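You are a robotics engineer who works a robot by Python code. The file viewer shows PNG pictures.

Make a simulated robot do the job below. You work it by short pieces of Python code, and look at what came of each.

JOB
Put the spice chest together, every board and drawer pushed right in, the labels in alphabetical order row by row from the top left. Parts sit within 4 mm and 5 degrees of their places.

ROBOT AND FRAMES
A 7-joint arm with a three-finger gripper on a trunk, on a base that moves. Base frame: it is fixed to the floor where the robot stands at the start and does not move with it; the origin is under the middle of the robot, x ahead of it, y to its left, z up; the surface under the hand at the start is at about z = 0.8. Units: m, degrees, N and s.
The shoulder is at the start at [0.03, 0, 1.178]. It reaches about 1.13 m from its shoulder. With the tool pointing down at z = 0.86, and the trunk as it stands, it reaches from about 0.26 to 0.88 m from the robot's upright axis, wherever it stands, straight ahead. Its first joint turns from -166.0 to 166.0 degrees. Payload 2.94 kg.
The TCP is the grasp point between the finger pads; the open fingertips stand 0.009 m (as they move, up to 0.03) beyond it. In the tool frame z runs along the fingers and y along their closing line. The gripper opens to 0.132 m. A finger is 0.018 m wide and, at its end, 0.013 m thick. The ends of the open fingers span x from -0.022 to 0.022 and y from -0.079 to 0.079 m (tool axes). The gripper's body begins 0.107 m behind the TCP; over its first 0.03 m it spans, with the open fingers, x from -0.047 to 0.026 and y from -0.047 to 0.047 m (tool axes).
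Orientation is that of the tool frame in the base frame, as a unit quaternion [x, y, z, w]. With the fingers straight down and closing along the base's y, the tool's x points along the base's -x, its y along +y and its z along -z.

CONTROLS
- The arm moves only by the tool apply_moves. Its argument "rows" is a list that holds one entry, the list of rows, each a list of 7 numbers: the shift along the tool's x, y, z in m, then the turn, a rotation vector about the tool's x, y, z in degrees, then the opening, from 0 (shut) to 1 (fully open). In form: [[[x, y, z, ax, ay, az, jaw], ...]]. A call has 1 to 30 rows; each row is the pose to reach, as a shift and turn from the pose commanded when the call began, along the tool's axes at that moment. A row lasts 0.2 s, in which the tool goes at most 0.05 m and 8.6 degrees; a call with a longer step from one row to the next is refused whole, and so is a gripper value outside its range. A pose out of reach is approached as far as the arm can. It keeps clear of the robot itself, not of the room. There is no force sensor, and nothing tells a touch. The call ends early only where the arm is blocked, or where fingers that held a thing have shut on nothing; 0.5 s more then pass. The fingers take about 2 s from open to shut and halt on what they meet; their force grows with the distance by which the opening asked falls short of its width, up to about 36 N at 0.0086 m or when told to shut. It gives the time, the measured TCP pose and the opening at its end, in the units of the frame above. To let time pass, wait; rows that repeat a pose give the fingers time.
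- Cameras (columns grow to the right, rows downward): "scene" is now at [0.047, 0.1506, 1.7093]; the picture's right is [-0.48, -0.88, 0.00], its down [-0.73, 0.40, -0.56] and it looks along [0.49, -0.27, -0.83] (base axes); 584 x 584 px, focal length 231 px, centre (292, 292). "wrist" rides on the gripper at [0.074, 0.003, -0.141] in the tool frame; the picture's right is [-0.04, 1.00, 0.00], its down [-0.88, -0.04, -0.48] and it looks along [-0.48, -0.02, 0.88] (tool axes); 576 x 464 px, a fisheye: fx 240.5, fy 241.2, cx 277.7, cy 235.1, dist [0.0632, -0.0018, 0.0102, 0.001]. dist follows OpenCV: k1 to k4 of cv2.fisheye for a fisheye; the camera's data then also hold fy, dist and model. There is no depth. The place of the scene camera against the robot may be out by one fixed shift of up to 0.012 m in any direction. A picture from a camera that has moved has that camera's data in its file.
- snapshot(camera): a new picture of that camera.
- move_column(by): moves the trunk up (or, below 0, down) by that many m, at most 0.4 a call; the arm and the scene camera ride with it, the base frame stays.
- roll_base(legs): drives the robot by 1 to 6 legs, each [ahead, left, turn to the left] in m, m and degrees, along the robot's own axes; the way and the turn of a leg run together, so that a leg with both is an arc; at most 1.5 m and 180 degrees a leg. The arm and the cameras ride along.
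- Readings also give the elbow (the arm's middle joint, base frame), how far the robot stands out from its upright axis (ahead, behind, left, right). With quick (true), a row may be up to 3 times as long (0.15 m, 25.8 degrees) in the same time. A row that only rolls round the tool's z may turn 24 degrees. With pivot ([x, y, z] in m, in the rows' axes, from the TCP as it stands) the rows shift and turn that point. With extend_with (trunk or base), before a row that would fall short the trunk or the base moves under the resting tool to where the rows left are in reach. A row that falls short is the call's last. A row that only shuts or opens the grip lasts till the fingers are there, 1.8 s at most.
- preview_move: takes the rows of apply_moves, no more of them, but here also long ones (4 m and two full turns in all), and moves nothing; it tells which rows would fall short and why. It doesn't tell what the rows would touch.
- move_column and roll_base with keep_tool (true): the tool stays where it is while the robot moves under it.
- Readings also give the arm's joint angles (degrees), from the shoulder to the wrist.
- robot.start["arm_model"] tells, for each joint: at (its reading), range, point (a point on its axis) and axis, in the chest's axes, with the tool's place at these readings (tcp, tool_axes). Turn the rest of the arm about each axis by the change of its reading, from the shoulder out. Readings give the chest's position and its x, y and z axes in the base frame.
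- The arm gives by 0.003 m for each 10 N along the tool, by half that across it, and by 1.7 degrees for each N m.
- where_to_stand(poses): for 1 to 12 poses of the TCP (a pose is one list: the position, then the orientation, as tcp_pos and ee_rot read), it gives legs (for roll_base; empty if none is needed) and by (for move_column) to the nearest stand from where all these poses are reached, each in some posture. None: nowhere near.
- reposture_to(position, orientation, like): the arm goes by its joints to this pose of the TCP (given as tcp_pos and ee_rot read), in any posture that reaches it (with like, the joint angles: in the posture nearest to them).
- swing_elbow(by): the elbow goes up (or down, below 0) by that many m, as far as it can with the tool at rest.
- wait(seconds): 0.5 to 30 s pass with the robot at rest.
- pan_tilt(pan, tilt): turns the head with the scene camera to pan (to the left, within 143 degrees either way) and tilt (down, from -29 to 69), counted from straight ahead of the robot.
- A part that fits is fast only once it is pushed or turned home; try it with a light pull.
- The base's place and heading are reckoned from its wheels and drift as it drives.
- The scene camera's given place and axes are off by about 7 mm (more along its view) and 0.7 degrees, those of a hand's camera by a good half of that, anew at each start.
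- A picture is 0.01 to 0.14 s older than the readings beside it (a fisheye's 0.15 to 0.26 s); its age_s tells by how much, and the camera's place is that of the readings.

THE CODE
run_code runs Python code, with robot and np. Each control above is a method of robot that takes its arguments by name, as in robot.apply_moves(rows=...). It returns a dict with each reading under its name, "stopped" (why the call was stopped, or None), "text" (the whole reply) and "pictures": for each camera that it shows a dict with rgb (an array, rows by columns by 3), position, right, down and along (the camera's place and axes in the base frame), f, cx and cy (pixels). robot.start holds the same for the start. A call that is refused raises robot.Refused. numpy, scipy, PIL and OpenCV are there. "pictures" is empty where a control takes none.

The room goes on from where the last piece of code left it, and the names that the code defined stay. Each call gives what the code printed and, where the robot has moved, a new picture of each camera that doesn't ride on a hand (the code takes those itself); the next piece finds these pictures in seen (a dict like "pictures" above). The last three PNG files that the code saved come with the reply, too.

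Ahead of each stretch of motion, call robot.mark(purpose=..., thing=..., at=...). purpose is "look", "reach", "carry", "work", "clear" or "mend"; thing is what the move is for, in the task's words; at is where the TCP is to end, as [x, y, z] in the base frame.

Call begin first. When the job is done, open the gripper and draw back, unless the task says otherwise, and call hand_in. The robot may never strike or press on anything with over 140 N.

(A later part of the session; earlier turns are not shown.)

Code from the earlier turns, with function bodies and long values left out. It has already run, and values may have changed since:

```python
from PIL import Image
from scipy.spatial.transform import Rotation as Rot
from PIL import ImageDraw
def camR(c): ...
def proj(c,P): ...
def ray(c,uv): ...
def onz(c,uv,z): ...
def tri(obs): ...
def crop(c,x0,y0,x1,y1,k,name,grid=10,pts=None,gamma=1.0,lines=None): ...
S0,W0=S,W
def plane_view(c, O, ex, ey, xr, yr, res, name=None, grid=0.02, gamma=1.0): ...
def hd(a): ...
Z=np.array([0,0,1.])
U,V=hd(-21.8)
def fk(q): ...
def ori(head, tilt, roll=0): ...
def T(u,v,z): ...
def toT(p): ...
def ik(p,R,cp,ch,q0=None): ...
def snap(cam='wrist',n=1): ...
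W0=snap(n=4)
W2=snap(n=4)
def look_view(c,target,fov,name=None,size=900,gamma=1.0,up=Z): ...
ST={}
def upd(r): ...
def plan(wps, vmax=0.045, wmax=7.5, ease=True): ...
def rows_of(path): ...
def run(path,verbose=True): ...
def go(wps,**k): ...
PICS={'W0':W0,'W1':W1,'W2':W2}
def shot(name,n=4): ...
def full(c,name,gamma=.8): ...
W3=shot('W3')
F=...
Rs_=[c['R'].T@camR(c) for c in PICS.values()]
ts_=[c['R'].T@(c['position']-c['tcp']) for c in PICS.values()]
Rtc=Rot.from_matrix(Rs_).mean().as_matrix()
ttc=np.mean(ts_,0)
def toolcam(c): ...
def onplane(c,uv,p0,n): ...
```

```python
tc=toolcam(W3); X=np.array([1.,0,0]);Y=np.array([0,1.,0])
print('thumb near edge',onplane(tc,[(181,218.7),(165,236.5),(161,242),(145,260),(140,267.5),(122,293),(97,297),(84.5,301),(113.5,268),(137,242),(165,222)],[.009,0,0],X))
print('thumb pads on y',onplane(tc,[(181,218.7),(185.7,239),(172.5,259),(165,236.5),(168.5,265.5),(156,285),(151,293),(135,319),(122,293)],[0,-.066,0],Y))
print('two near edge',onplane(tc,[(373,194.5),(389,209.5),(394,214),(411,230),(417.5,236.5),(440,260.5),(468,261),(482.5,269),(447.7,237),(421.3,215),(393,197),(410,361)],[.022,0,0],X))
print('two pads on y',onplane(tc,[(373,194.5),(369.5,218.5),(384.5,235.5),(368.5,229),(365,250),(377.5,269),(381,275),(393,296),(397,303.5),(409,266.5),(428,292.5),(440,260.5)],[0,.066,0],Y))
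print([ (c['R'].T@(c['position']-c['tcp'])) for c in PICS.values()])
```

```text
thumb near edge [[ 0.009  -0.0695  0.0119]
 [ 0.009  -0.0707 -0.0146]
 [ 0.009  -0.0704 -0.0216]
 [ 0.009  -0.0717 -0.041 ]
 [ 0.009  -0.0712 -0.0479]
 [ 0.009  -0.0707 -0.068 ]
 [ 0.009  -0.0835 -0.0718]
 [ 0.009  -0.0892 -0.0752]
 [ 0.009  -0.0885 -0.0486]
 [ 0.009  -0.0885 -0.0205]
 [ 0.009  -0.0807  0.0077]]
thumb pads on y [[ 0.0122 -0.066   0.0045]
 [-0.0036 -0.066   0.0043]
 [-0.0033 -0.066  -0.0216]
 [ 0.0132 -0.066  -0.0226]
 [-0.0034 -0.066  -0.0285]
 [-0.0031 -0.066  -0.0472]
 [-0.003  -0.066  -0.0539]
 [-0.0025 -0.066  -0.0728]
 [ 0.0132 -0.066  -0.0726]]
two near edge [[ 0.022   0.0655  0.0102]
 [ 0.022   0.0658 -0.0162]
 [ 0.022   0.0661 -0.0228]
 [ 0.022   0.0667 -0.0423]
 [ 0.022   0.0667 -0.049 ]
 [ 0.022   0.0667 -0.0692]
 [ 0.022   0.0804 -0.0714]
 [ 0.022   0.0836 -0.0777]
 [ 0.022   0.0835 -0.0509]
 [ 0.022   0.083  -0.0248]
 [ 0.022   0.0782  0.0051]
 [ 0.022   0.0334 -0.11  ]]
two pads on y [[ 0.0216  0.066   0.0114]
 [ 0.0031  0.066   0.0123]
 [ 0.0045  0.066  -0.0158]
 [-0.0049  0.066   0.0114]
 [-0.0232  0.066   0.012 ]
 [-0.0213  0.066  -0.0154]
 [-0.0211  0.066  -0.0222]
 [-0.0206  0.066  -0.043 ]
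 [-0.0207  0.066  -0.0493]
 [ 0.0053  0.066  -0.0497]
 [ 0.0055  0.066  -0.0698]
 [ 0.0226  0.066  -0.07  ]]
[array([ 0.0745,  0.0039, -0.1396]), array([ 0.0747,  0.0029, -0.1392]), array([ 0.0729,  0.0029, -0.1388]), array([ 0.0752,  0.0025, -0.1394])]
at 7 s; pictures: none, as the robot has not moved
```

```python
src='''
import numpy as np, cv2
from scipy.spatial.transform import Rotation as Rot
from scipy.optimize import least_squares
from scipy.ndimage import map_coordinates, gaussian_filter1d
RT=np.array([U,V,Z]).T   # table frame -> base
def rv(a): return Rot.from_rotvec(np.radians(a)).as_matrix()
def g6(P,n): return np.array([P.get(n+'.'+k,0.) for k in ('x','y','z','rx','ry','rz')])
def s6(P,n,v):
    for k,x in zip(('x','y','z','rx','ry','rz'),v): P[n+'.'+k]=float(x)
def k6(n,st,sr): return {**{n+'.'+k:st for k in 'xyz'},**{n+'.r'+k:sr for k in 'xyz'}}
def toolpose(P,vn):
    # tool pose in table frame (mm), from the camera's given pose
    c=PICS[vn]; R=camR(c)@Rtc.T; u,_,w=np.linalg.svd(R); R=u@w
    p=c['position']-R@ttc
    R=RT.T@R; p=RT.T@p*1000
    d=g6(P,vn); R=rv(d[3:])@R; p=p+d[:3]
    g=g6(P,'odo'+str(c.get('odo',0))); G=rv(g[3:]); o=np.array([500,150,850.])
    return G@R,G@(p-o)+o+g[:3]
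def camof(P,vn):
    R,p=toolpose(P,vn); h=g6(P,'he'); c=dict(PICS[vn])
    Rc=R@rv(h[3:])@Rtc; c['position']=p+R@(ttc*1000+h[:3]); c['right'],c['down'],c['along']=Rc.T
    s=1+P.get('fs',0)/100; c['f']=c['f']*s; c['fy']=c['fy']*s
    return c
def objpose(P,on,vn=None):
    d=g6(P,on); R=rv(d[3:]); p=d[:3]
    par=OBJ[on].get('parent')
    if par=='tool':
        Rt,pt=toolpose(P,vn); B=OBJ[on].get('B',np.eye(3)); return Rt@B@R,pt+Rt@B@p
    if par:
        Rt,pt=objpose(P,par,vn); return Rt@R,pt+Rt@p
    return R,p
def bedges(lo,hi):
    E=[]
    for a in range(3):
        b,c=[(1,2),(0,2),(0,1)][a]
        for i in (lo[b],hi[b]):
            for j in (lo[c],hi[c]):
                p=[0,0,0];q=[0,0,0];p[a]=lo[a];q[a]=hi[a];p[b]=q[b]=i;p[c]=q[c]=j;E.append((p,q))
    return E
def loop(pts,closed=True): return [(pts[i],pts[(i+1)%len(pts)]) for i in range(len(pts)-(0 if closed else 1))]
def tipz(w): return 9+np.sqrt(54.5**2-(w/2+9-33)**2)-np.sqrt(54.5**2-42**2)
def gripmask(P,vn,grow=3):
    c=PICS[vn]; w=c.get('w',.132)*1000; cam=camof(P,vn); R,p=toolpose(P,vn); tz=tipz(w)
    m=np.zeros((464,576),np.uint8)
    def hull(pts):
        pts=np.array(pts,float); pts=np.array([a*(1-t)+b*t for a in pts for b in pts for t in (0,.25,.5)])
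        cv2.fillConvexPoly(m,cv2.convexHull(proj(cam,pts@R.T+p).round().astype(np.int32)),1)
    for s,xs in ((-1,(-9,9)),(1,(-22,22))):
        hull([(x,s*(w/2+y),z) for x in xs for y,z in ((0,tz),(13,tz),(19,tz-28),(19,tz-90),(0,tz-82))])
        hull([(x,s*y,z) for x in xs for y,z in ((w/2,tz-85),(w/2+19,tz-88),(20,-110),(46,-112))])
    m[358:]=1
    yy,xx=np.mgrid[:464,:576]; m[np.hypot(xx-277.7,yy-235.1)>288]=1; m[:3]=1; m[:,:3]=1
    return cv2.dilate(m,np.ones((2*grow+1,2*grow+1),np.uint8))
def hidden(P,vn,objs,X,C):
    h=np.zeros(len(X),bool)
    for on in objs:
        R,p=objpose(P,on,vn); x=(X-p)@R; c=(C-p)@R; d=c-x
        d=np.where(abs(d)<1e-9,1e-9,d)
        for lo,hi in OBJ[on]['m'](P)[1]:
            t1=(np.array(lo)+.15-x)/d; t2=(np.array(hi)-.15-x)/d
            a=np.minimum(t1,t2).max(1); b=np.maximum(t1,t2).min(1)
            h|=(b>np.maximum(a,0))&(a<1)
    return h
def samples(P,vn,objs,occ=None,step=7):
    cam=camof(P,vn); m=gripmask(P,vn); out=[]
    for on in objs:
        R,p=objpose(P,on,vn); E=np.array(OBJ[on]['m'](P)[0],float)@R.T+p
        L=np.linalg.norm(proj(cam,E[:,0])-proj(cam,E[:,1]),axis=1); I=[];Tt=[];H=[]
        for i in range(len(E)):
            if L[i]<3.5: continue
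            n=max(1,int((L[i]-2)/step)); e=1.2/L[i]; h=(1-2*e)/n/2
            for k in range(n): I.append(i);Tt.append(e+h*(2*k+1));H.append(h)
        if not I: continue
        I=np.array(I);Tt=np.array(Tt);H=np.array(H); ok=np.ones(len(I),bool); uvs=[]
        for s in (-1,0,1):
            t=(Tt+s*H)[:,None]; X=E[I,0]*(1-t)+E[I,1]*t; uv=proj(cam,X); uvs.append(uv)
            ok&=(uv[:,0]>2)&(uv[:,0]<573)&(uv[:,1]>2)&(uv[:,1]<460)
            if not OBJ[on].get('nomask'):
                ok&=m[np.clip(uv[:,1].round().astype(int),0,463),np.clip(uv[:,0].round().astype(int),0,575)]==0
                ok&=~hidden(P,vn,occ or objs,X,cam['position'])
        out.append((on,I[ok],Tt[ok],uvs[0][ok],uvs[1][ok],uvs[2][ok]))
    return out
def match(P,vn,objs,rad,occ=None,thr=1.5):
    c=PICS[vn]
    if 'g' not in c: c['g']=255*(c['rgb']/255.)**1.0
    img=c['g']; M=[]; SS=samples(P,vn,objs,occ)
    for on,I,Tt,a,m,b in SS:
        if not len(I): continue
        d=b-a; n=np.stack([-d[:,1],d[:,0]],1); n/=np.linalg.norm(n,axis=1,keepdims=True)
        o=np.arange(-rad-1.5,rad+1.51,.25); s=np.linspace(-.5,.5,7)
        G=m[:,None,None]+s[None,:,None,None]*d[:,None,None]+o[None,None,:,None]*n[:,None,None]
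        pr=np.stack([map_coordinates(img[...,k],[G[...,1],G[...,0]],order=1,mode='nearest').mean(1) for k in range(3)],-1)
        g=np.linalg.norm(gaussian_filter1d(pr,2.0,axis=1,order=1),axis=-1)*4
        pk=(g[:,1:-1]>g[:,:-2])&(g[:,1:-1]>=g[:,2:])&(abs(o[1:-1])<=rad)
        sc=np.where(pk,g[:,1:-1]*np.exp(-.5*(o[1:-1]/(.7*rad))**2),0); j=sc.argmax(1)+1; r=np.arange(len(I))
        g0,g1,g2=g[r,j-1],g[r,j],g[r,j+1]; off=o[j]+.25*.5*(g0-g2)/np.minimum(g0-2*g1+g2,-1e-9)
        ok=(sc.max(1)>0)&(g1>thr)
        M.append(dict(v=vn,o=on,I=I[ok],t=Tt[ok],uv=(m+off[:,None]*n)[ok],n=n[ok],w=np.clip(g1[ok]/12,.25,1)))
    return M
def resid(P,M):
    cams={};geo={};out=[]
    for m in M:
        if m['v'] not in cams: cams[m['v']]=camof(P,m['v'])
        f=OBJ[m['o']]['m']
        if f not in geo: geo[f]=np.array(f(P)[0],float)
        E=geo[f]; R,p=objpose(P,m['o'],m['v']); t=m['t'][:,None]
        uv=proj(cams[m['v']],(E[m['I'],0]*(1-t)+E[m['I'],1]*t)@R.T+p)
        out.append(((uv-m['uv'])*m['n']).sum(1)*m['w'])
    return np.concatenate(out)
def fit(P,views,free,rads=(4,2.5,1.5,1.2),prior=None,sig=.5,show=True,pts=None):
    keys=list(free); x0=np.array([(prior or {}).get(k,0. if (k.split('.')[0] in PICS or k[:3] in('he.','odo') or k=='fs') else P.get(k,0.)) for k in keys]); sg=np.array([free[k] for k in keys])
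    x=np.array([P.get(k,0.) for k in keys])
    for rad in rads:
        M=[m for vn,objs in views.items() for m in match(P,vn,objs,rad)] if rad else []
        def f(x):
            Q=dict(P);Q.update(zip(keys,x)); r=[resid(Q,M)/sig] if M else []
            for vn,on,fn,uv in (pts or []):
                R,p=objpose(Q,on,vn); r.append((proj(camof(Q,vn),R@np.array(fn(Q),float)+p)-uv)/.5)
            return np.concatenate(r)
        for it in range(3 if rad else 8):
            r=f(x)
            if it==0 or not rad: J=np.array([(f(x+np.eye(len(x))[i]*.01)-r)/.01 for i in range(len(x))]).T
            w=1/(1+(r*sig/max(.35,rad/4))**2) if rad else np.ones(len(r))
            H=J.T@(J*w[:,None])+np.diag(1/sg**2); x=x-np.linalg.solve(H,J.T@(w*r)+(x-x0)/sg**2)
        P.update(zip(keys,map(float,x)))
    r=f(x)*sig; C=np.linalg.inv(H); sd=np.sqrt(np.diag(C))
    if show:
        print('n',len(r),'med px %.2f'%np.median(abs(r))); last=None
        for k,a,s in zip(keys,x,sd):
            h=k.split('.')[0]
            if h!=last: print(('' if last is None else chr(10))+h+':',end=' '); last=h
            print('%s %.2f(%.2f)'%(k.split('.')[-1],a,s),end=' ')
        print()
    return M
def overlay(P,vn,objs,name,box=None,k=None,gamma=.75,M=None,flip=True):
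    c=PICS[vn]; SS=samples(P,vn,objs,step=3)
    if box is None:
        A=np.concatenate([s[4] for s in SS]); box=(max(0,int(A[:,0].min())-10),max(0,int(A[:,1].min())-10),min(576,int(A[:,0].max())+10),min(464,int(A[:,1].max())+10))
    x0,y0,x1,y1=box; k=k or max(2,int(min(1500/(x1-x0),1100/(y1-y0))))
    a=(255*(c['rgb'][y0:y1,x0:x1]/255.)**gamma).astype(np.uint8)
    im=Image.fromarray(a).resize(((x1-x0)*k,(y1-y0)*k),Image.BICUBIC); d=ImageDraw.Draw(im)
    cols=[(0,255,0),(0,255,255),(255,0,255),(255,255,0)]
    for j,(on,I,Tt,a,m,b) in enumerate(SS):
        for p,q in zip(m+(a-m)*.4,m+(b-m)*.4): d.line([(p[0]-x0+.5)*k,(p[1]-y0+.5)*k,(q[0]-x0+.5)*k,(q[1]-y0+.5)*k],fill=cols[j%4])
    if flip is True: im=im.rotate(180)
    elif flip: im=im.rotate(flip,expand=True)
    im.save(name)
'''
exec(src)
def m_drawer(P):
    w,d,h=P['D.w']/2,P['D.d'],P['D.h']; t,tf=P['D.t'],P['D.tf']
    E=bedges((0,-w,0),(d,w,h))+loop([(tf,-w+t,h),(tf,w-t,h),(d-t,w-t,h),(d-t,-w+t,h)])
    E+=loop([(-.2,-P['D.lw']/2,P['D.l0']),(-.2,P['D.lw']/2,P['D.l0']),(-.2,P['D.lw']/2,P['D.l1']),(-.2,-P['D.lw']/2,P['D.l1'])])
    kz=P['D.kz']
    return E,[((0,-w,0),(d,w,h)),((-23,-10,kz-10),(-11,10,kz+10)),((-12,-6,kz-5),(0,6,kz+5))]
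def m_tray(P):
    return loop([(0,0,0),(P['T.d'],0,0),(P['T.d'],P['T.w'],0),(0,P['T.w'],0)]),[((0,0,-12),(P['T.d'],P['T.w'],0))]
def m_div(P):
    lo,hi=(0,-P['V.t']/2,0),(P['V.d'],P['V.t']/2,P['V.h']); return bedges(lo,hi),[(lo,hi)]
def m_shelf(P):
    # origin: middle of the front face
    w,d,t,g,gd,s=P['S.w']/2,P['S.d'],P['S.t']/2,P['G.w']/2,P['G.d'],P['G.s']/2
    top=[(-w,t),(-s-g,t),(-s-g,t-gd),(-s+g,t-gd),(-s+g,t),(s-g,t),(s-g,t-gd),(s+g,t-gd),(s+g,t),(w,t)]
    pr=top+[(y,-z) for y,z in top[::-1]]
    E=loop([(0,y,z) for y,z in pr])+loop([(d,y,z) for y,z in pr])+[((0,y,z),(d,y,z)) for y,z in pr]
    return E,[((0,-w,-t),(d,-s-g,t)),((0,-s+g,-t),(d,s-g,t)),((0,s+g,-t),(d,w,t)),((0,-w,-t+gd),(d,w,t-gd))]
def m_table(P): return [((P['W.f'],-600,0),(P['W.f'],600,0))],[]
def m_ctop(P):
    w,d=P['CT.w']/2,P['CT.d']; return loop([(0,-w,0),(d,-w,0),(d,w,0),(0,w,0)]),[((0,-w,-195),(d,w,0))]
def m_fing(P):
    w=P['F.w']/2; z=P['F.z']; E=[]
    for y,x0,x1 in ((-w,-9,9),(w,4,22),(w,-22,-4)):
        e=P['F.e']; x0+=e; x1-=e
        E+=[((x0,y,z),(x1,y,z)),((x0,y,z),(x0,y,z-25)),((x0,y,z-33),(x0,y,z-51)),((x0,y,z-59),(x0,y,z-77))]
    return E,[]
OBJ={'tray':dict(m=m_tray),'shelf':dict(m=m_shelf),'table':dict(m=m_table),'ctop':dict(m=m_ctop),'fing':dict(m=m_fing,parent='tool',nomask=True)}
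P={'D.w':55,'D.d':87,'D.h':48,'D.t':5,'D.tf':9,'D.lw':50,'D.l0':31,'D.l1':46,'D.kz':18,'T.d':300,'T.w':465,'V.t':8,'V.d':87,'V.h':54,'S.w':203,'S.d':87,'S.t':14,'G.w':10,'G.d':3,'G.s':66,'W.f':272,'CT.w':235,'CT.d':100,'F.w':132.1,'F.z':9,'F.e':0}
DR=['ginger','allspice','pepper','nutmeg','cloves','rot']
for n in DR: OBJ[n]=dict(m=m_drawer,parent='tray')
for i in range(4): OBJ['div%d'%i]=dict(m=m_div,parent='tray')
PICS['W0']['odo']=1
s6(P,'tray',(554,-157,813,0,0,0)); s6(P,'table',(0,0,801,0,0,0)); s6(P,'shelf',(758,185,830,0,0,0)); s6(P,'ctop',(384,193,1003,0,0,6.3))
for n,v in zip(DR[:5],(-122,-44,34,194,272)): s6(P,n,(36,v+157,0,0,0,0))
s6(P,'rot',(722-554,66+157,0,0,0,90))
for i in range(4): s6(P,'div%d'%i,(748-554,-125+51.3*i+157,-8,0,0,0))
dT=lambda sx,sy:(lambda Q:(Q['D.d']*sx,Q['D.w']/2*sy,Q['D.h']))
dB=lambda sx,sy:(lambda Q:(Q['D.d']*sx,Q['D.w']/2*sy,0))
sT=lambda sx,sy,sz=1:(lambda Q:(Q['S.d']*sx,Q['S.w']/2*sy,Q['S.t']/2*sz))
vT=lambda sx:(lambda Q:(Q['V.d']*sx,0,Q['V.h']))
cT=lambda sx,sy:(lambda Q:(Q['CT.d']*sx,Q['CT.w']/2*sy,0))
mp={'shelfBL':('shelf',sT(1,1)),'shelfBR':('shelf',sT(1,-1)),'shelfFL':('shelf',sT(0,1)),'pepBL':('pepper',dT(1,1)),'pepBR':('pepper',dT(1,-1)),'nutBL':('nutmeg',dT(1,1)),'nutBR':('nutmeg',dT(1,-1)),'cloBL':('cloves',dT(1,1)),'div4tb':('div3',vT(1)),'div1tb':('div0',vT(1)),'rotBL':('rot',dT(1,-1)),'rotBR':('rot',dT(0,-1))}
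pts=[(vn,mp[k][0],mp[k][1],uv) for k in mp for vn,uv in F[k].items()]
pts+=[('W3','tray',lambda Q:(0,0,0),(33.7,112.5)),('W2','tray',lambda Q:(0,0,0),(114,226.5)),('W0','tray',lambda Q:(0,0,0),(178,165)),('W3','tray',lambda Q:(0,Q['T.w'],0),(392.5,62.3)),('W3','tray',lambda Q:(Q['T.d'],Q['T.w'],0),(349,232.5)),
('W3','nutmeg',dT(0,1),(321,106.5)),('W3','nutmeg',dT(0,-1),(261.7,108)),('W3','nutmeg',dB(0,1),(314,89.7)),('W3','nutmeg',dB(0,-1),(263.5,91)),
('W3','cloves',dT(0,1),(397.5,110.5)),('W3','cloves',dT(0,-1),(344.5,107)),('W3','cloves',dB(0,-1),(335.7,90)),
('W3','pepper',dT(0,1),(160,119.3)),('W3','pepper',dT(0,-1),(115.7,129)),('W3','pepper',dB(0,1),(175,101)),('W2','pepper',dB(0,1),(217.5,302.5)),('W2','pepper',dB(0,-1),(190,289.7)),
('W3','allspice',dT(0,1),(99.5,131.7)),('W3','allspice',dT(0,-1),(65.7,141.7)),('W3','allspice',dB(0,1),(118,112.5)),('W3','allspice',dT(1,1),(132,189)),
('W3','ginger',dT(0,1),(54,144.5)),('W3','ginger',dT(0,-1),(28.7,153)),('W3','ginger',dB(0,1),(73.7,125)),('W3','ginger',dT(1,1),(89,194.5)),('W2','ginger',dB(0,-1),(111,245)),
('W3','rot',dB(1,1),(260.5,165.5)),('W3','rot',dB(0,1),(198,168.7)),('W3','rot',dT(0,1),(191.3,191)),
('W3','div0',vT(0),(99.5,221)),('W3','div1',vT(0),(122.5,219.5)),('W3','div2',vT(0),(148.5,218)),('W3','div3',vT(0),(178.3,216.3)),('W0','div1',vT(1),(188.5,284.5)),('W0','div2',vT(1),(207,291)),('W3','shelf',sT(0,1,-1),(349,200.5)),
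('W0','ctop',cT(0,-1),(326.5,136)),('W1','ctop',cT(0,-1),(289.5,228)),('W2','ctop',cT(0,-1),(298,328.5)),('W0','ctop',cT(1,-1),(306.5,209)),('W1','ctop',cT(1,-1),(259.7,278)),('W0','ctop',cT(0,1),(462.5,182)),('W1','ctop',cT(1,1),(365.5,317.5)),('W3','ctop',cT(1,-1),(55.5,71.5))]
for uv,xyz in [((181,218.7),(9,-66,9)),((185.7,239),(-9,-66,9)),((373,194.5),(22,66,9)),((369.5,218.5),(4,66,9)),((368.5,229),(-4,66,9)),((365,250),(-22,66,9))]:
    pts.append(('W3','fing',(lambda a:(lambda Q:a))(xyz),uv))
free={**k6('he',3,.4),'odo1.x':4,'odo1.y':4,'odo1.rz':.6}
for vn in ('W0','W1','W2','W3'): free.update(k6(vn,.6,.15))
free.update({'tray.x':20,'tray.y':20,'tray.z':20,'tray.rz':2,'T.d':20,'T.w':20,'shelf.x':20,'shelf.y':20,'shelf.z':20,'shelf.rz':2,'S.w':10,'S.d':10,'S.t':3,'D.w':5,'D.d':9,'D.h':9,'V.d':9,'V.h':9,'ctop.x':20,'ctop.y':20,'ctop.z':20,'ctop.rz':3,'CT.w':20,'CT.d':20})
for n in DR: free.update({n+'.x':20,n+'.y':20,n+'.rz':2})
for i in range(4): free.update({'div%d.x'%i:20,'div%d.y'%i:20})
fit(P,{},free,rads=(0,),pts=pts)
ALL=['tray','shelf','ctop','table']+DR+['div%d'%i for i in range(4)]
overlay(P,'W3',ALL+['fing'],'a.png'); overlay(P,'W0',ALL,'b.png',box=(150,110,480,330))
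```

```text
n 166 med px 0.24
he: x -0.55(0.38) y 1.50(0.49) z 1.45(0.42) rx 0.14(0.13) ry -0.41(0.13) rz -0.42(0.11) 
odo1: x 2.97(1.04) y 4.00(1.01) rz 0.04(0.19) 
W0: x 0.07(0.59) y 0.09(0.59) z -0.10(0.55) rx 0.02(0.12) ry 0.10(0.11) rz -0.00(0.15) 
W1: x -0.41(0.53) y -0.24(0.53) z 0.33(0.57) rx 0.06(0.12) ry -0.09(0.10) rz 0.00(0.11) 
W2: x 0.67(0.53) y 0.06(0.52) z 0.50(0.52) rx 0.15(0.13) ry -0.10(0.12) rz -0.07(0.12) 
W3: x -0.33(0.55) y 0.08(0.57) z -0.74(0.54) rx -0.07(0.11) ry 0.16(0.11) rz -0.04(0.12) 
tray: x 557.89(1.08) y -148.85(1.24) z 820.04(1.41) rz 0.62(0.16) 
T: d 294.42(2.23) w 453.47(1.85) 
shelf: x 755.27(2.63) y 187.94(1.14) z 835.47(2.59) rz 0.63(0.35) 
S: w 199.31(1.63) d 88.34(1.30) t 13.34(1.23) 
D: w 54.87(0.33) d 86.32(0.46) h 46.39(0.45) 
V: d 87.45(0.97) h 51.46(1.17) 
ctop: x 386.34(0.75) y 196.47(0.87) z 993.97(0.74) rz 7.73(0.21) 
CT: w 228.14(1.17) d 102.91(0.56) 
ginger: x 36.24(0.63) y 31.03(0.81) rz 0.49(0.58) 
allspice: x 35.70(0.58) y 109.09(0.83) rz 0.52(0.51) 
pepper: x 35.67(0.50) y 187.45(0.88) rz 0.06(0.28) 
nutmeg: x 35.95(0.53) y 344.05(1.33) rz -0.22(0.27) 
cloves: x 35.89(0.62) y 421.69(1.64) rz -0.08(0.36) 
rot: x 163.45(0.89) y 216.72(0.99) rz 87.93(0.40) 
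div0: x 184.65(1.53) y 32.06(1.54) 
div1: x 184.47(1.52) y 82.28(1.43) 
div2: x 185.58(1.54) y 131.09(1.34) 
div3: x 184.85(1.54) y 181.25(1.18)
at 7 s; pictures: a.png, b.png
```

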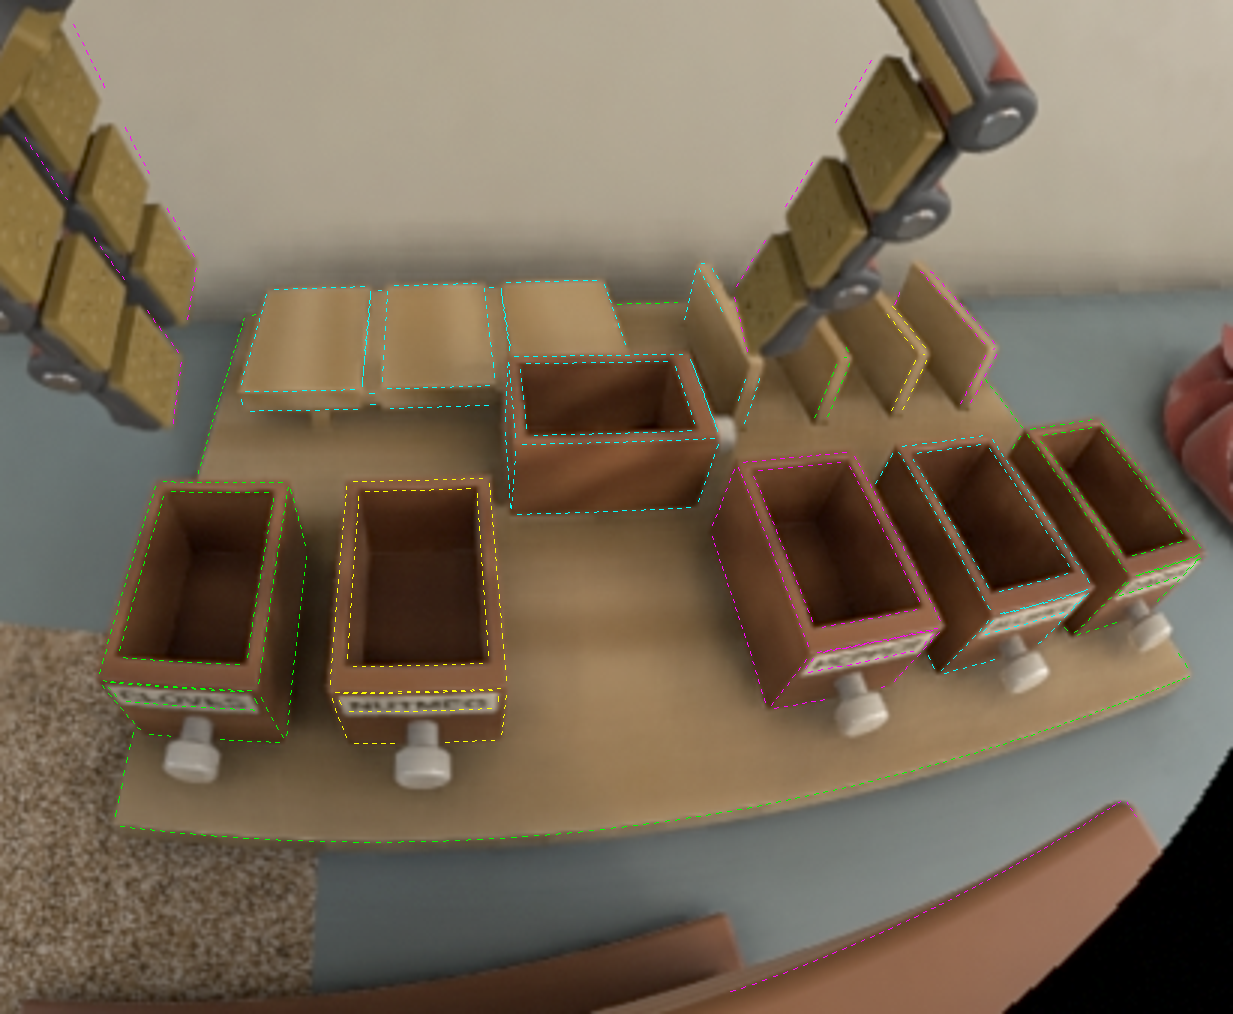

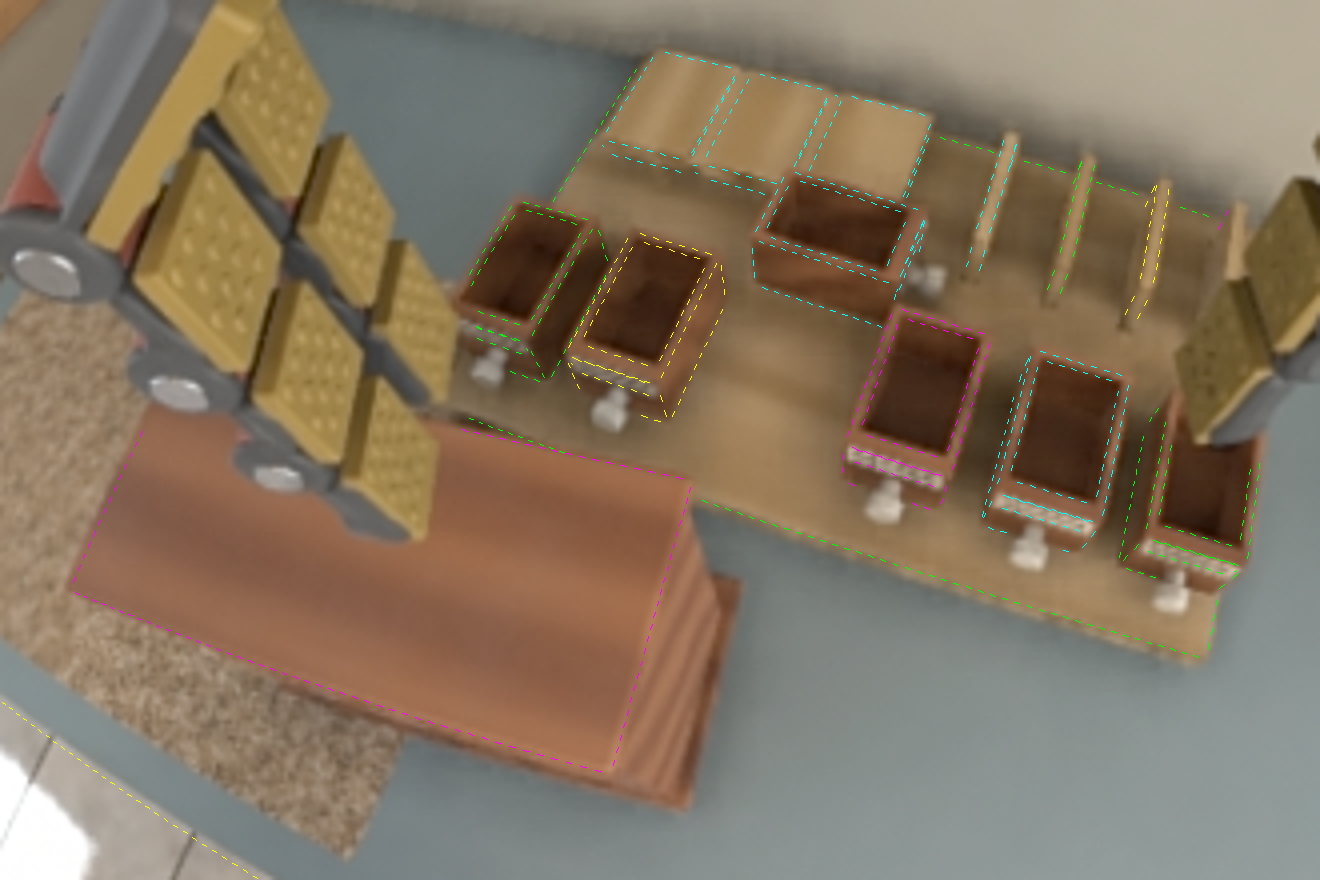

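```python
def m_table(P): return [((P['W.f'],-600,0),(P['W.f'],600,0)),((P['W.b'],330,0),(P['W.b'],650,0)),((P['W.b'],-600,0),(P['W.b'],-220,0))],[]
OBJ['table']['m']=m_table; P['W.b']=866; P['W.f']=280; P['table.rz']=.6
free.update({'table.z':8,'table.rz':1,'W.f':20,'W.b':20,'F.e':1,'F.z':.4,'D.t':1,'D.tf':2,'D.lw':3,'D.l0':3,'D.l1':2,'V.t':2,'G.w':2,'G.d':1,'G.s':3})
P['D.l0']=27;P['D.l1']=43;P['F.e']=1
views={'W0':ALL,'W1':ALL,'W2':ALL+['fing'],'W3':ALL}
fit(P,views,free,rads=(5,3,2,1.5))
overlay(P,'W3',ALL+['fing'],'a.png'); overlay(P,'W2',ALL+['fing'],'b.png')
```

```text
n 1491 med px 0.16
he: x -1.36(0.86) y 1.41(0.39) z 1.24(0.57) rx 0.07(0.08) ry -0.27(0.11) rz -0.29(0.13) 
odo1: x 2.55(0.92) y 3.54(0.78) rz 0.26(0.17) 
W0: x 0.06(0.59) y 0.08(0.59) z -0.33(0.46) rx 0.05(0.09) ry 0.16(0.10) rz 0.01(0.15) 
W1: x 0.24(0.48) y 0.03(0.48) z 0.80(0.47) rx 0.15(0.09) ry 0.00(0.08) rz 0.08(0.09) 
W2: x 0.00(0.45) y 0.15(0.47) z -0.08(0.46) rx -0.05(0.11) ry -0.29(0.10) rz 0.03(0.09) 
W3: x -0.29(0.52) y -0.27(0.55) z -0.41(0.49) rx -0.06(0.08) ry 0.03(0.09) rz -0.10(0.10) 
tray: x 552.60(0.89) y -148.82(0.94) z 821.05(1.26) rz -0.26(0.15) 
T: d 296.55(1.15) w 455.27(1.28) 
shelf: x 752.01(1.67) y 187.57(0.78) z 839.69(1.63) rz 0.50(0.27) 
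S: w 197.33(1.07) d 87.28(0.64) t 12.68(0.47) 
D: w 55.83(0.19) d 87.95(0.29) h 45.91(0.30) 
V: d 88.19(2.07) h 50.90(0.71) 
ctop: x 383.27(0.98) y 197.16(0.70) z 995.79(0.88) rz 7.99(0.17) 
CT: w 228.91(0.78) d 106.18(0.37) 
ginger: x 39.29(0.28) y 31.83(0.55) rz 0.24(0.35) 
allspice: x 38.34(0.24) y 109.77(0.59) rz 0.50(0.26) 
pepper: x 37.46(0.21) y 188.07(0.67) rz 0.47(0.20) 
nutmeg: x 35.76(0.22) y 344.80(0.96) rz 0.23(0.21) 
cloves: x 34.94(0.25) y 422.58(1.14) rz 0.62(0.21) 
rot: x 165.84(0.54) y 218.09(0.74) rz 89.04(0.32) 
div0: x 188.00(1.12) y 35.50(1.12) 
div1: x 187.20(0.99) y 85.23(0.78) 
div2: x 185.64(0.95) y 135.25(0.74) 
div3: x 186.20(1.84) y 184.12(0.76) 
table: z 805.32(2.03) rz 0.38(0.14) 
W: f 277.60(1.01) b 867.57(2.62) 
F: e 1.29(0.85) z 8.92(0.39) 
D: t 5.06(0.09) tf 9.73(0.15) lw 50.30(0.47) l0 28.57(0.38) l1 44.75(0.39) 
V: t 7.86(0.36) 
G: w 10.41(0.53) d 3.29(0.50) s 66.74(0.63)
at 7 s; pictures: a.png, b.png
```

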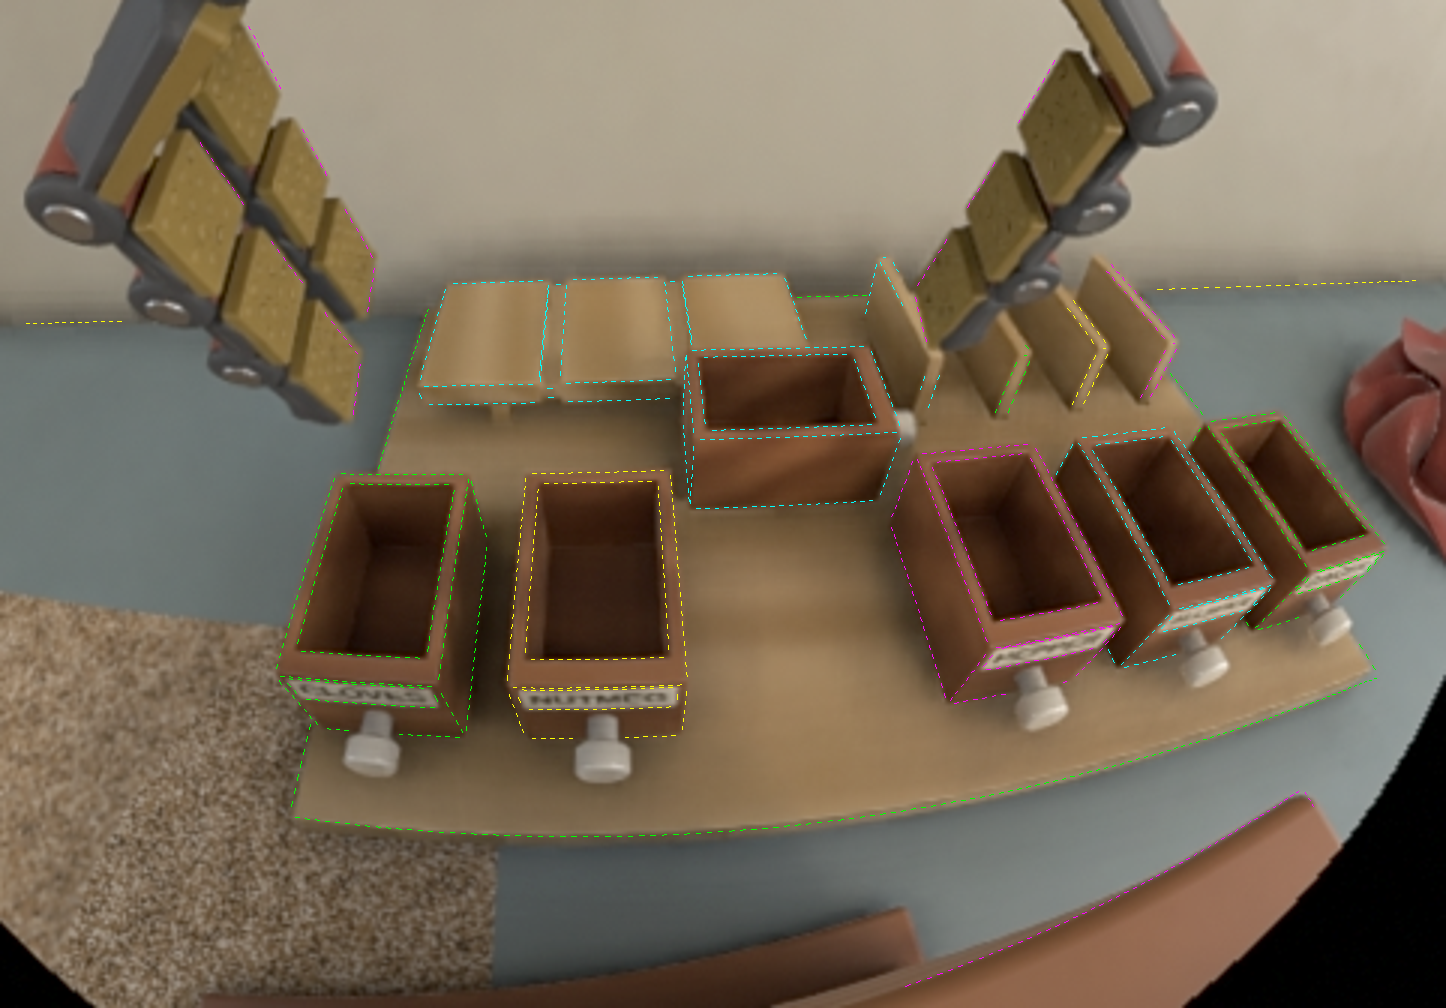

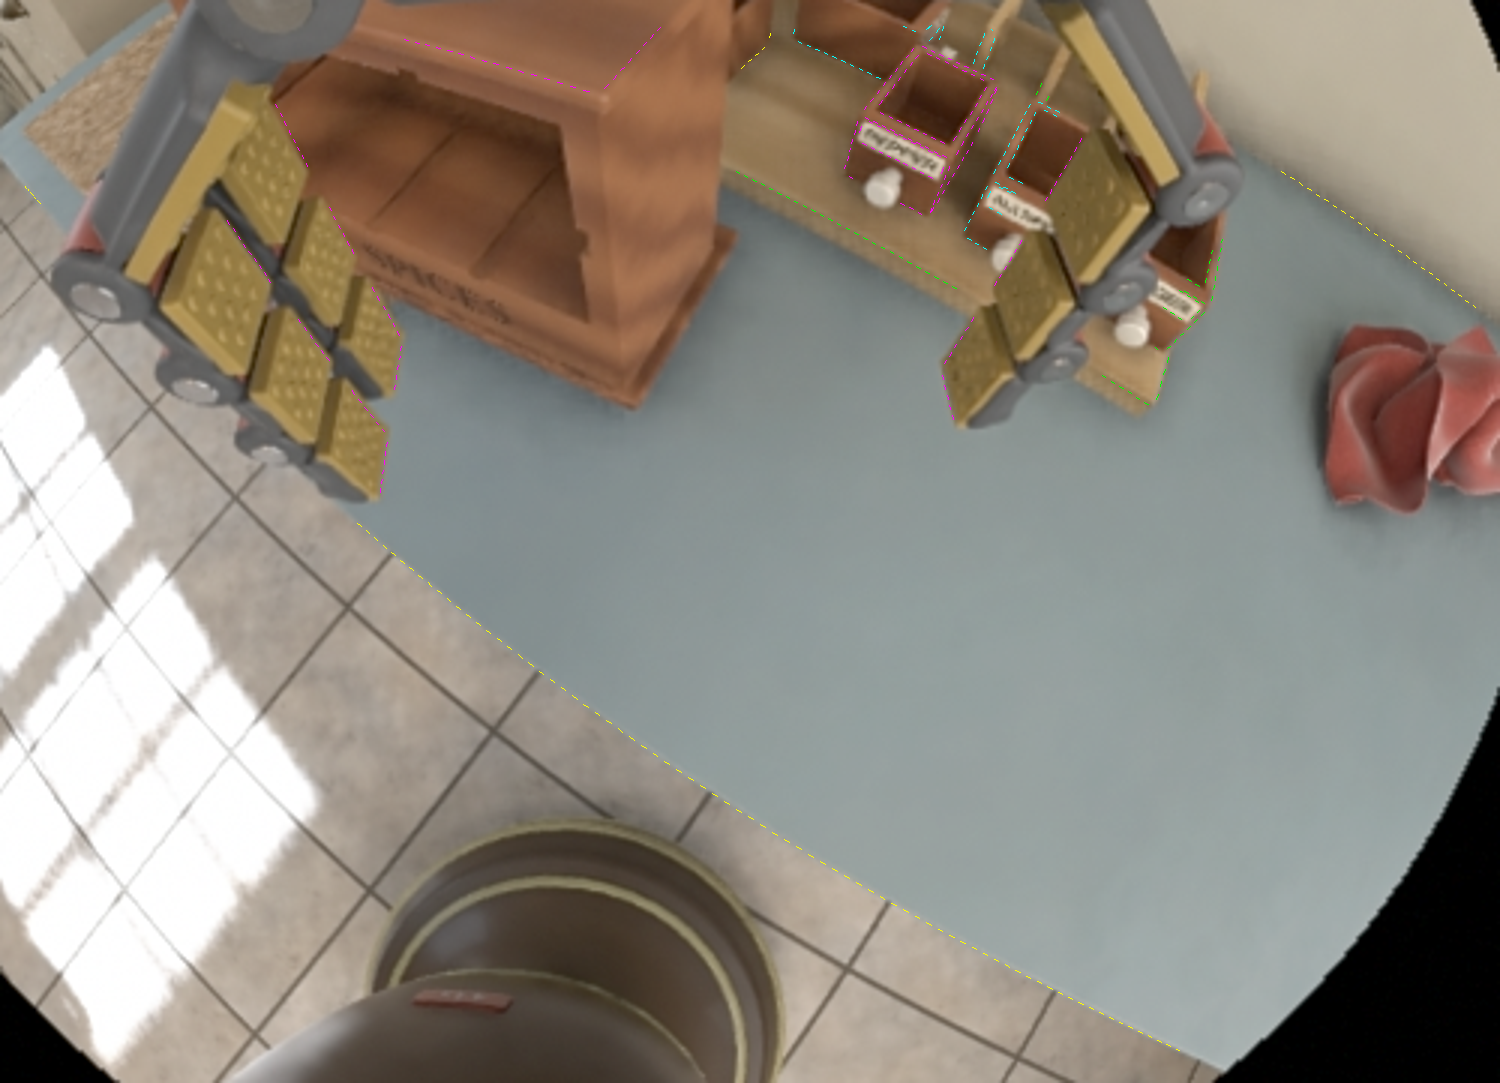

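```python
for uv in [(264,0),(285,20),(350,38),(400,15),(422,0)]:
    d=ray(W0,uv); o=W0['position']; t=-(o[:2]@d[:2])/(d[:2]@d[:2]); p=o+t*d; print(uv,np.hypot(*p[:2]).round(3),p[2].round(2))
H0=-21.8
def oriS(head,pitch,roll=0):
    # camera on the right, thumb forward/up; pitch 0 = down, 90 = level, pointing along head (table frame)
    return (Rot.from_euler('z',H0+head,degrees=True)*Rot.from_euler('x',roll,degrees=True)*Rot.from_euler('y',-pitch,degrees=True)*Rot.from_euler('z',90,degrees=True)*Rot.from_euler('y',180,degrees=True)).as_matrix()
def oriF(head,tilt,roll=0): return ori(H0+head,tilt,roll)
seq=[('now',T(.67,.2,.99),oriF(12,25)),('pick',T(.795,.19,.86),oriS(0,3)),('lift',T(.7,.19,1.05),oriS(3,3)),('set',T(.40,.19,1.02),oriS(8,3)),('a',T(.36,.19,1.06),oriS(12,25)),('b',T(.33,.18,1.05),oriS(16,50)),('c',T(.32,.17,1.02),oriS(20,72)),('regrip',T(.35,.17,1.0),oriS(20,90)),('pre',T(.29,.165,.92),oriS(20,90)),('in',T(.39,.18,.92),oriS(20,90)),('m',T(.33,.1,.95),oriF(40,50,20)),('div',T(.75,-.11,.87),oriF(0,35)),('pre',T(.29,.15,.88),oriF(8,35)),('preL',T(.27,.25,.93),oriF(8,35)),('clo',T(.61,.275,.87),oriF(0,0)),('gin',T(.57,-.117,.85),oriF(0,35)),('rot',T(.72,.06,.86),oriF(90,30))]
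q=np.array(ST['r']['joint angles'])
for k,p,R in seq:
    q,e=ik(p,R,T(.04,-.255,.998),27,q); print(k,q.round(0),round(e,1))
```

```text
(264, 0) 0.161 0.52
(285, 20) 0.092 0.28
(350, 38) 0.157 0.44
(400, 15) 0.194 0.78
(422, 0) 0.195 0.87
now [  9.  21.  18.  74. -16.  46.  36.] 0.0
pick [ 18.  66.   0.  33.  -2.  79. -59.] 0.0
lift [ 15.  45.  -0.  47.  -2.  86. -59.] 0.0
set [ -3.   8.  12.  95.  -2.  64. -45.] 0.0
a [-16.  -6.  15. 106. -25.  52. -24.] 0.0
b [-29. -19.  29. 115. -64.  49.  15.] 0.0
c [-37. -25.  47. 119. -97.  61.  48.] 0.0
regrip [ -34.  -20.   60.  114. -115.   78.   67.] 0.0
pre [ -45.  -12.   68.  109. -106.   86.   76.] 0.0
in [ -27.  -10.   68.  105. -123.   81.   76.] 0.0
m [  3. -58.  64. 123. -85.  -8. 105.] 0.0
div [ 36.  14.  28.  94. -37.  13.  47.] 0.0
pre [-29. -16.  45. 113. -56.  41. 114.] 0.0
preL [-34.  -6.  38.  99. -47.  49. 106.] 0.0
clo [ 6. 40. 18. 54. -0. 68. 43.] 0.0
gin [ 31. -31.  71.  96. -44.  15.  58.] 0.0
rot [  35.   24.   37.   60. -144.  -56.   84.] 0.0
at 7 s; pictures: none, as the robot has not moved
```

```python
robot.mark(purpose='reach',thing='shelf board',at=list(T(.795,.19,.86)))
r=robot.roll_base(legs=[[0.018,-0.178,12]]); print(r['text']); upd(r); ST['cp']=ST['p'].copy(); ST['cR']=ST['R'].copy()
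print(toT(ST['p']),toT(np.r_[r['robot x, y, heading'][:2],0]))
W4=shot('W4'); full(W4,'a.png')
overlay(P,'W4',ALL,'b.png')
```

```text
time: 9.3
tcp_pos: [0.6985, -0.0516, 0.9881]
ee_rot: [0.077, 0.974, -0.019, 0.214]
width: 0.1321
joint angles: [9.9, 20.4, 18.2, 74.0, -15.7, 45.9, 35.9]
elbow: [0.2029, -0.157, 1.3559]
trunk travel left (down, up): [-0.062, 0.478]
robot x, y, heading: [-0.0599, -0.2467, 27.8]
stands out: [0.829, 0.289, 0.272, 0.27]
chest position: [-0.0564, -0.2466, 0.998]
chest axes: [[0.8846, 0.4663, -0.0054], [-0.4663, 0.8846, 0.0003], [0.0049, 0.0023, 1.0]]
head pan, tilt: [-28.8, 56.0]
[0.6677 0.2115 0.9881] [ 0.036  -0.2513  0.    ]
at 9 s; pictures: scene, a.png, b.png
```

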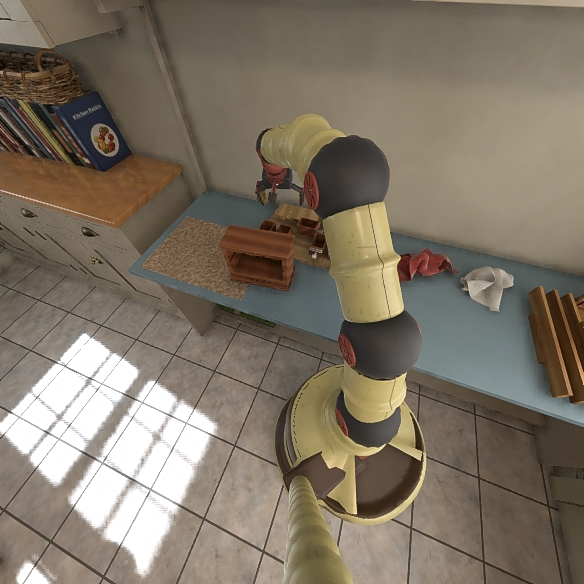

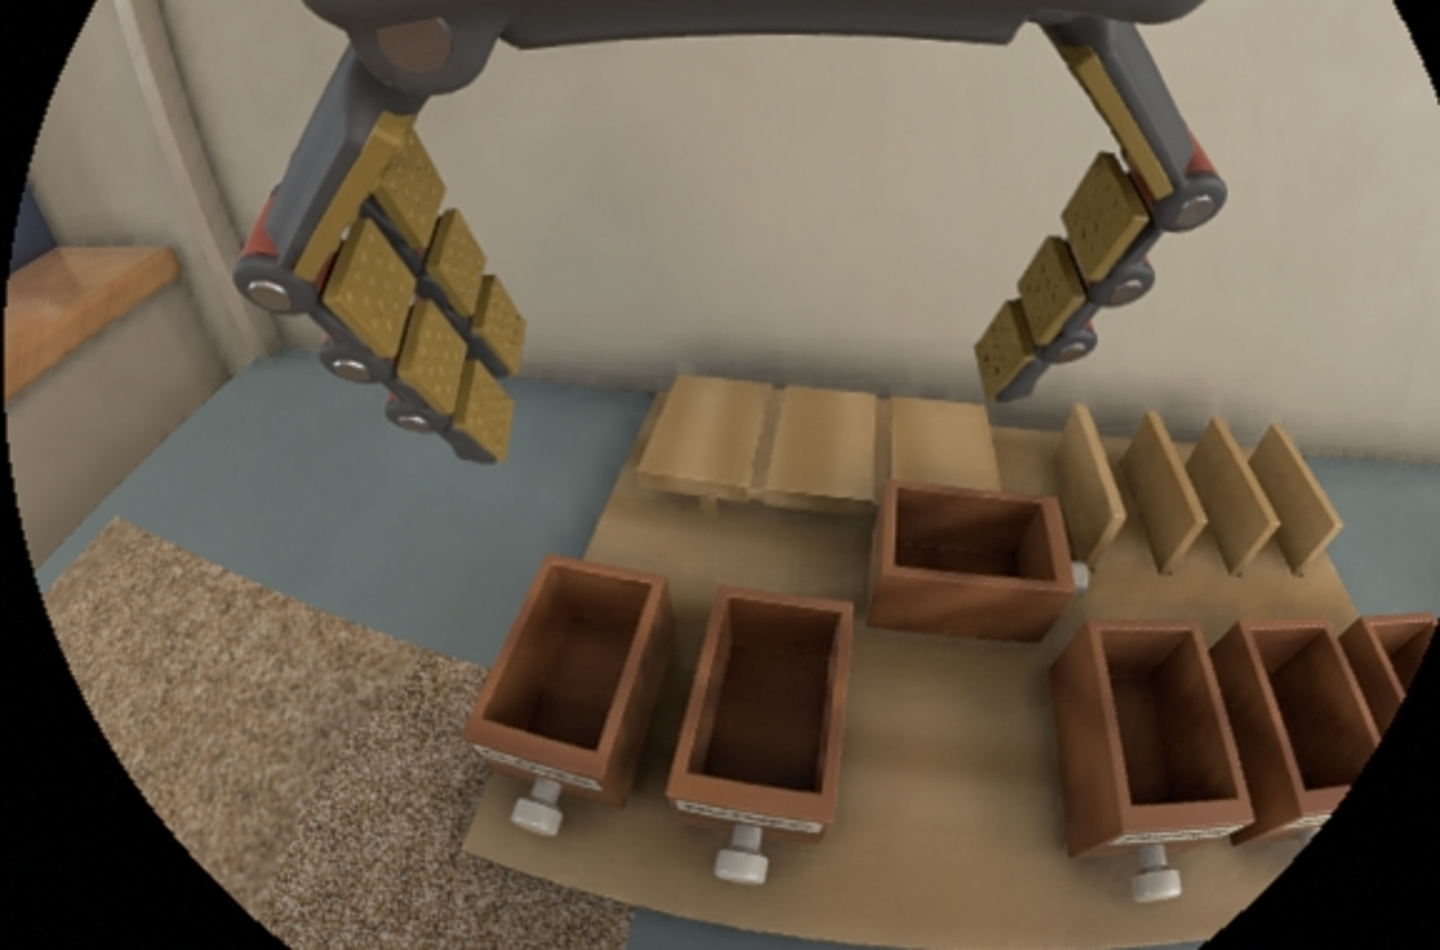

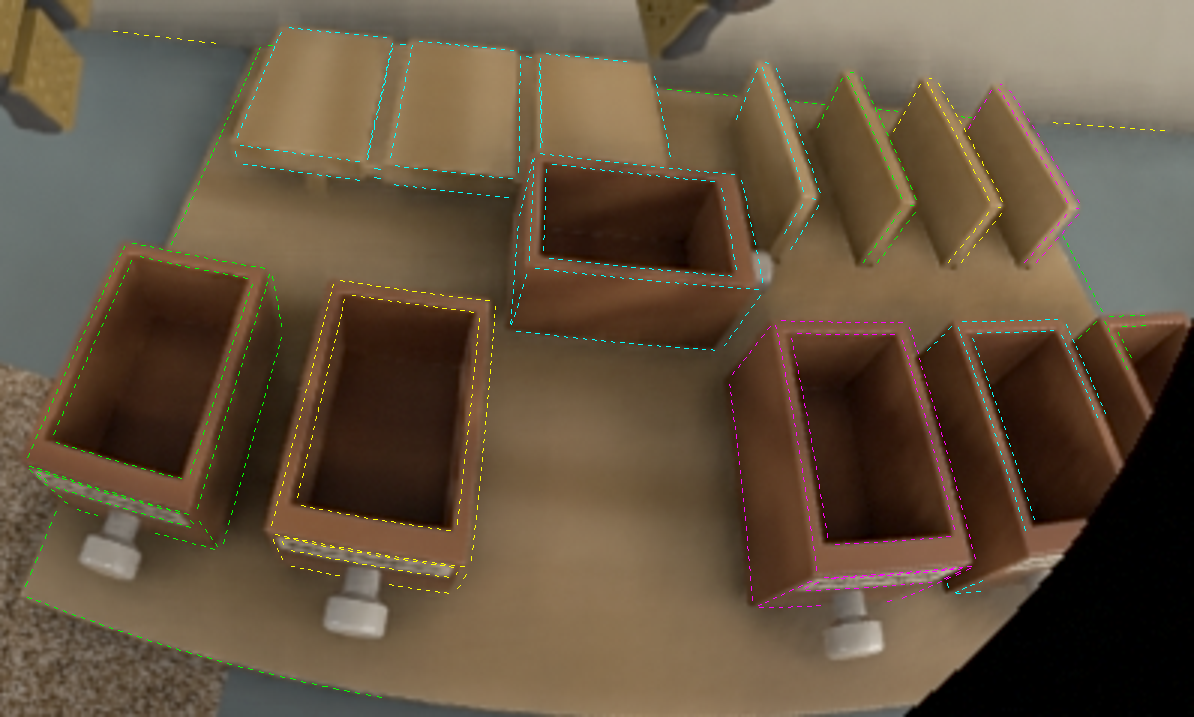

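```python
for vn in ('W1','W2','W3'): PICS[vn]['odo']=2
free.update({'odo2.x':4,'odo2.y':4,'odo2.rz':.6}); free.update(k6('W4',.6,.15)); views['W4']=ALL
P['tray.rz']=.4
for n in DR[:5]: P[n+'.x']=36.5; P[n+'.rz']=0
P['tray.x']=555.5; P['T.d']=296.5; P['rot.x']=165.3
for i in range(4): P['div%d.x'%i]=185
fit(P,views,free,rads=(4,2.5,1.5))
path=plan([(T(.787,.19,.935),oriS(0.5,3,3),.098)])
print(len(path),robot.preview_move(rows=[rows_of(path)+rows_of([(T(.795,.19,.858),oriS(0.5,3,3),.7)])])['text'])
r=run(path); W5=shot('W5'); full(W5,'a.png'); overlay(P,'W5',ALL,'b.png')
```

```text
n 2119 med px 0.16
he: x -1.07(0.84) y 1.34(0.39) z 0.88(0.61) rx 0.12(0.08) ry -0.23(0.09) rz -0.36(0.13) 
odo1: x 2.58(1.13) y 4.35(1.10) rz 0.35(0.20) 
W0: x 0.06(0.59) y 0.10(0.59) z -0.19(0.45) rx 0.08(0.08) ry 0.15(0.09) rz 0.02(0.15) 
W1: x 0.27(0.47) y 0.07(0.48) z 0.84(0.46) rx 0.17(0.09) ry -0.00(0.08) rz 0.07(0.09) 
W2: x 0.03(0.44) y 0.15(0.47) z -0.18(0.44) rx -0.05(0.10) ry -0.30(0.09) rz 0.02(0.09) 
W3: x -0.29(0.52) y -0.21(0.54) z -0.17(0.38) rx -0.03(0.07) ry 0.05(0.08) rz -0.07(0.09) 
tray: x 553.39(1.37) y -147.86(1.23) z 821.19(1.20) rz -0.03(0.19) 
T: d 296.49(0.96) w 454.78(1.23) 
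shelf: x 751.77(1.40) y 188.82(0.71) z 839.56(1.49) rz 0.60(0.25) 
S: w 197.49(0.95) d 87.36(0.53) t 12.63(0.35) 
D: w 55.88(0.17) d 87.83(0.25) h 46.18(0.25) 
V: d 87.83(0.56) h 51.52(0.49) 
ctop: x 382.63(1.14) y 197.29(1.24) z 996.23(0.88) rz 8.18(0.22) 
CT: w 228.82(0.77) d 106.29(0.36) 
ginger: x 38.97(0.27) y 31.49(0.58) rz 0.10(0.31) 
allspice: x 38.10(0.22) y 109.37(0.60) rz 0.45(0.21) 
pepper: x 37.26(0.18) y 187.69(0.68) rz 0.49(0.14) 
nutmeg: x 35.68(0.16) y 344.38(0.96) rz 0.28(0.14) 
cloves: x 34.90(0.18) y 422.35(1.13) rz 0.49(0.14) 
rot: x 165.76(0.47) y 217.78(0.73) rz 89.05(0.20) 
div0: x 187.27(0.74) y 35.43(0.81) 
div1: x 186.70(0.72) y 84.88(0.72) 
div2: x 185.87(0.71) y 134.52(0.70) 
div3: x 185.49(0.77) y 183.90(0.73) 
table: z 806.83(1.97) rz 0.53(0.19) 
W: f 277.74(1.39) b 867.00(2.38) 
F: e 1.63(0.84) z 8.82(0.39) 
D: t 5.00(0.06) tf 9.70(0.10) lw 50.25(0.40) l0 28.82(0.33) l1 45.29(0.33) 
V: t 7.56(0.22) 
G: w 10.08(0.29) d 3.52(0.39) s 66.64(0.42) 
odo2: x 0.05(0.85) y 0.83(0.94) rz 0.10(0.16) 
W4: x -0.06(0.59) y -0.12(0.59) z -0.30(0.40) rx -0.11(0.08) ry 0.01(0.08) rz -0.01(0.14) 
12 every row is in reach
t 12.9 T [0.7874 0.1891 0.9377] err mm [ 0.4 -0.9  2.7] deg [-0.14  0.07  0.09] w 0.1 q [20.3, 57.7, 1.0, 35.2, 1.2, 81.8, -61.2] elbow [ 0.4  -0.03  1.2 ] trunk 0.9981
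at 13 s; pictures: scene, a.png, b.png
```

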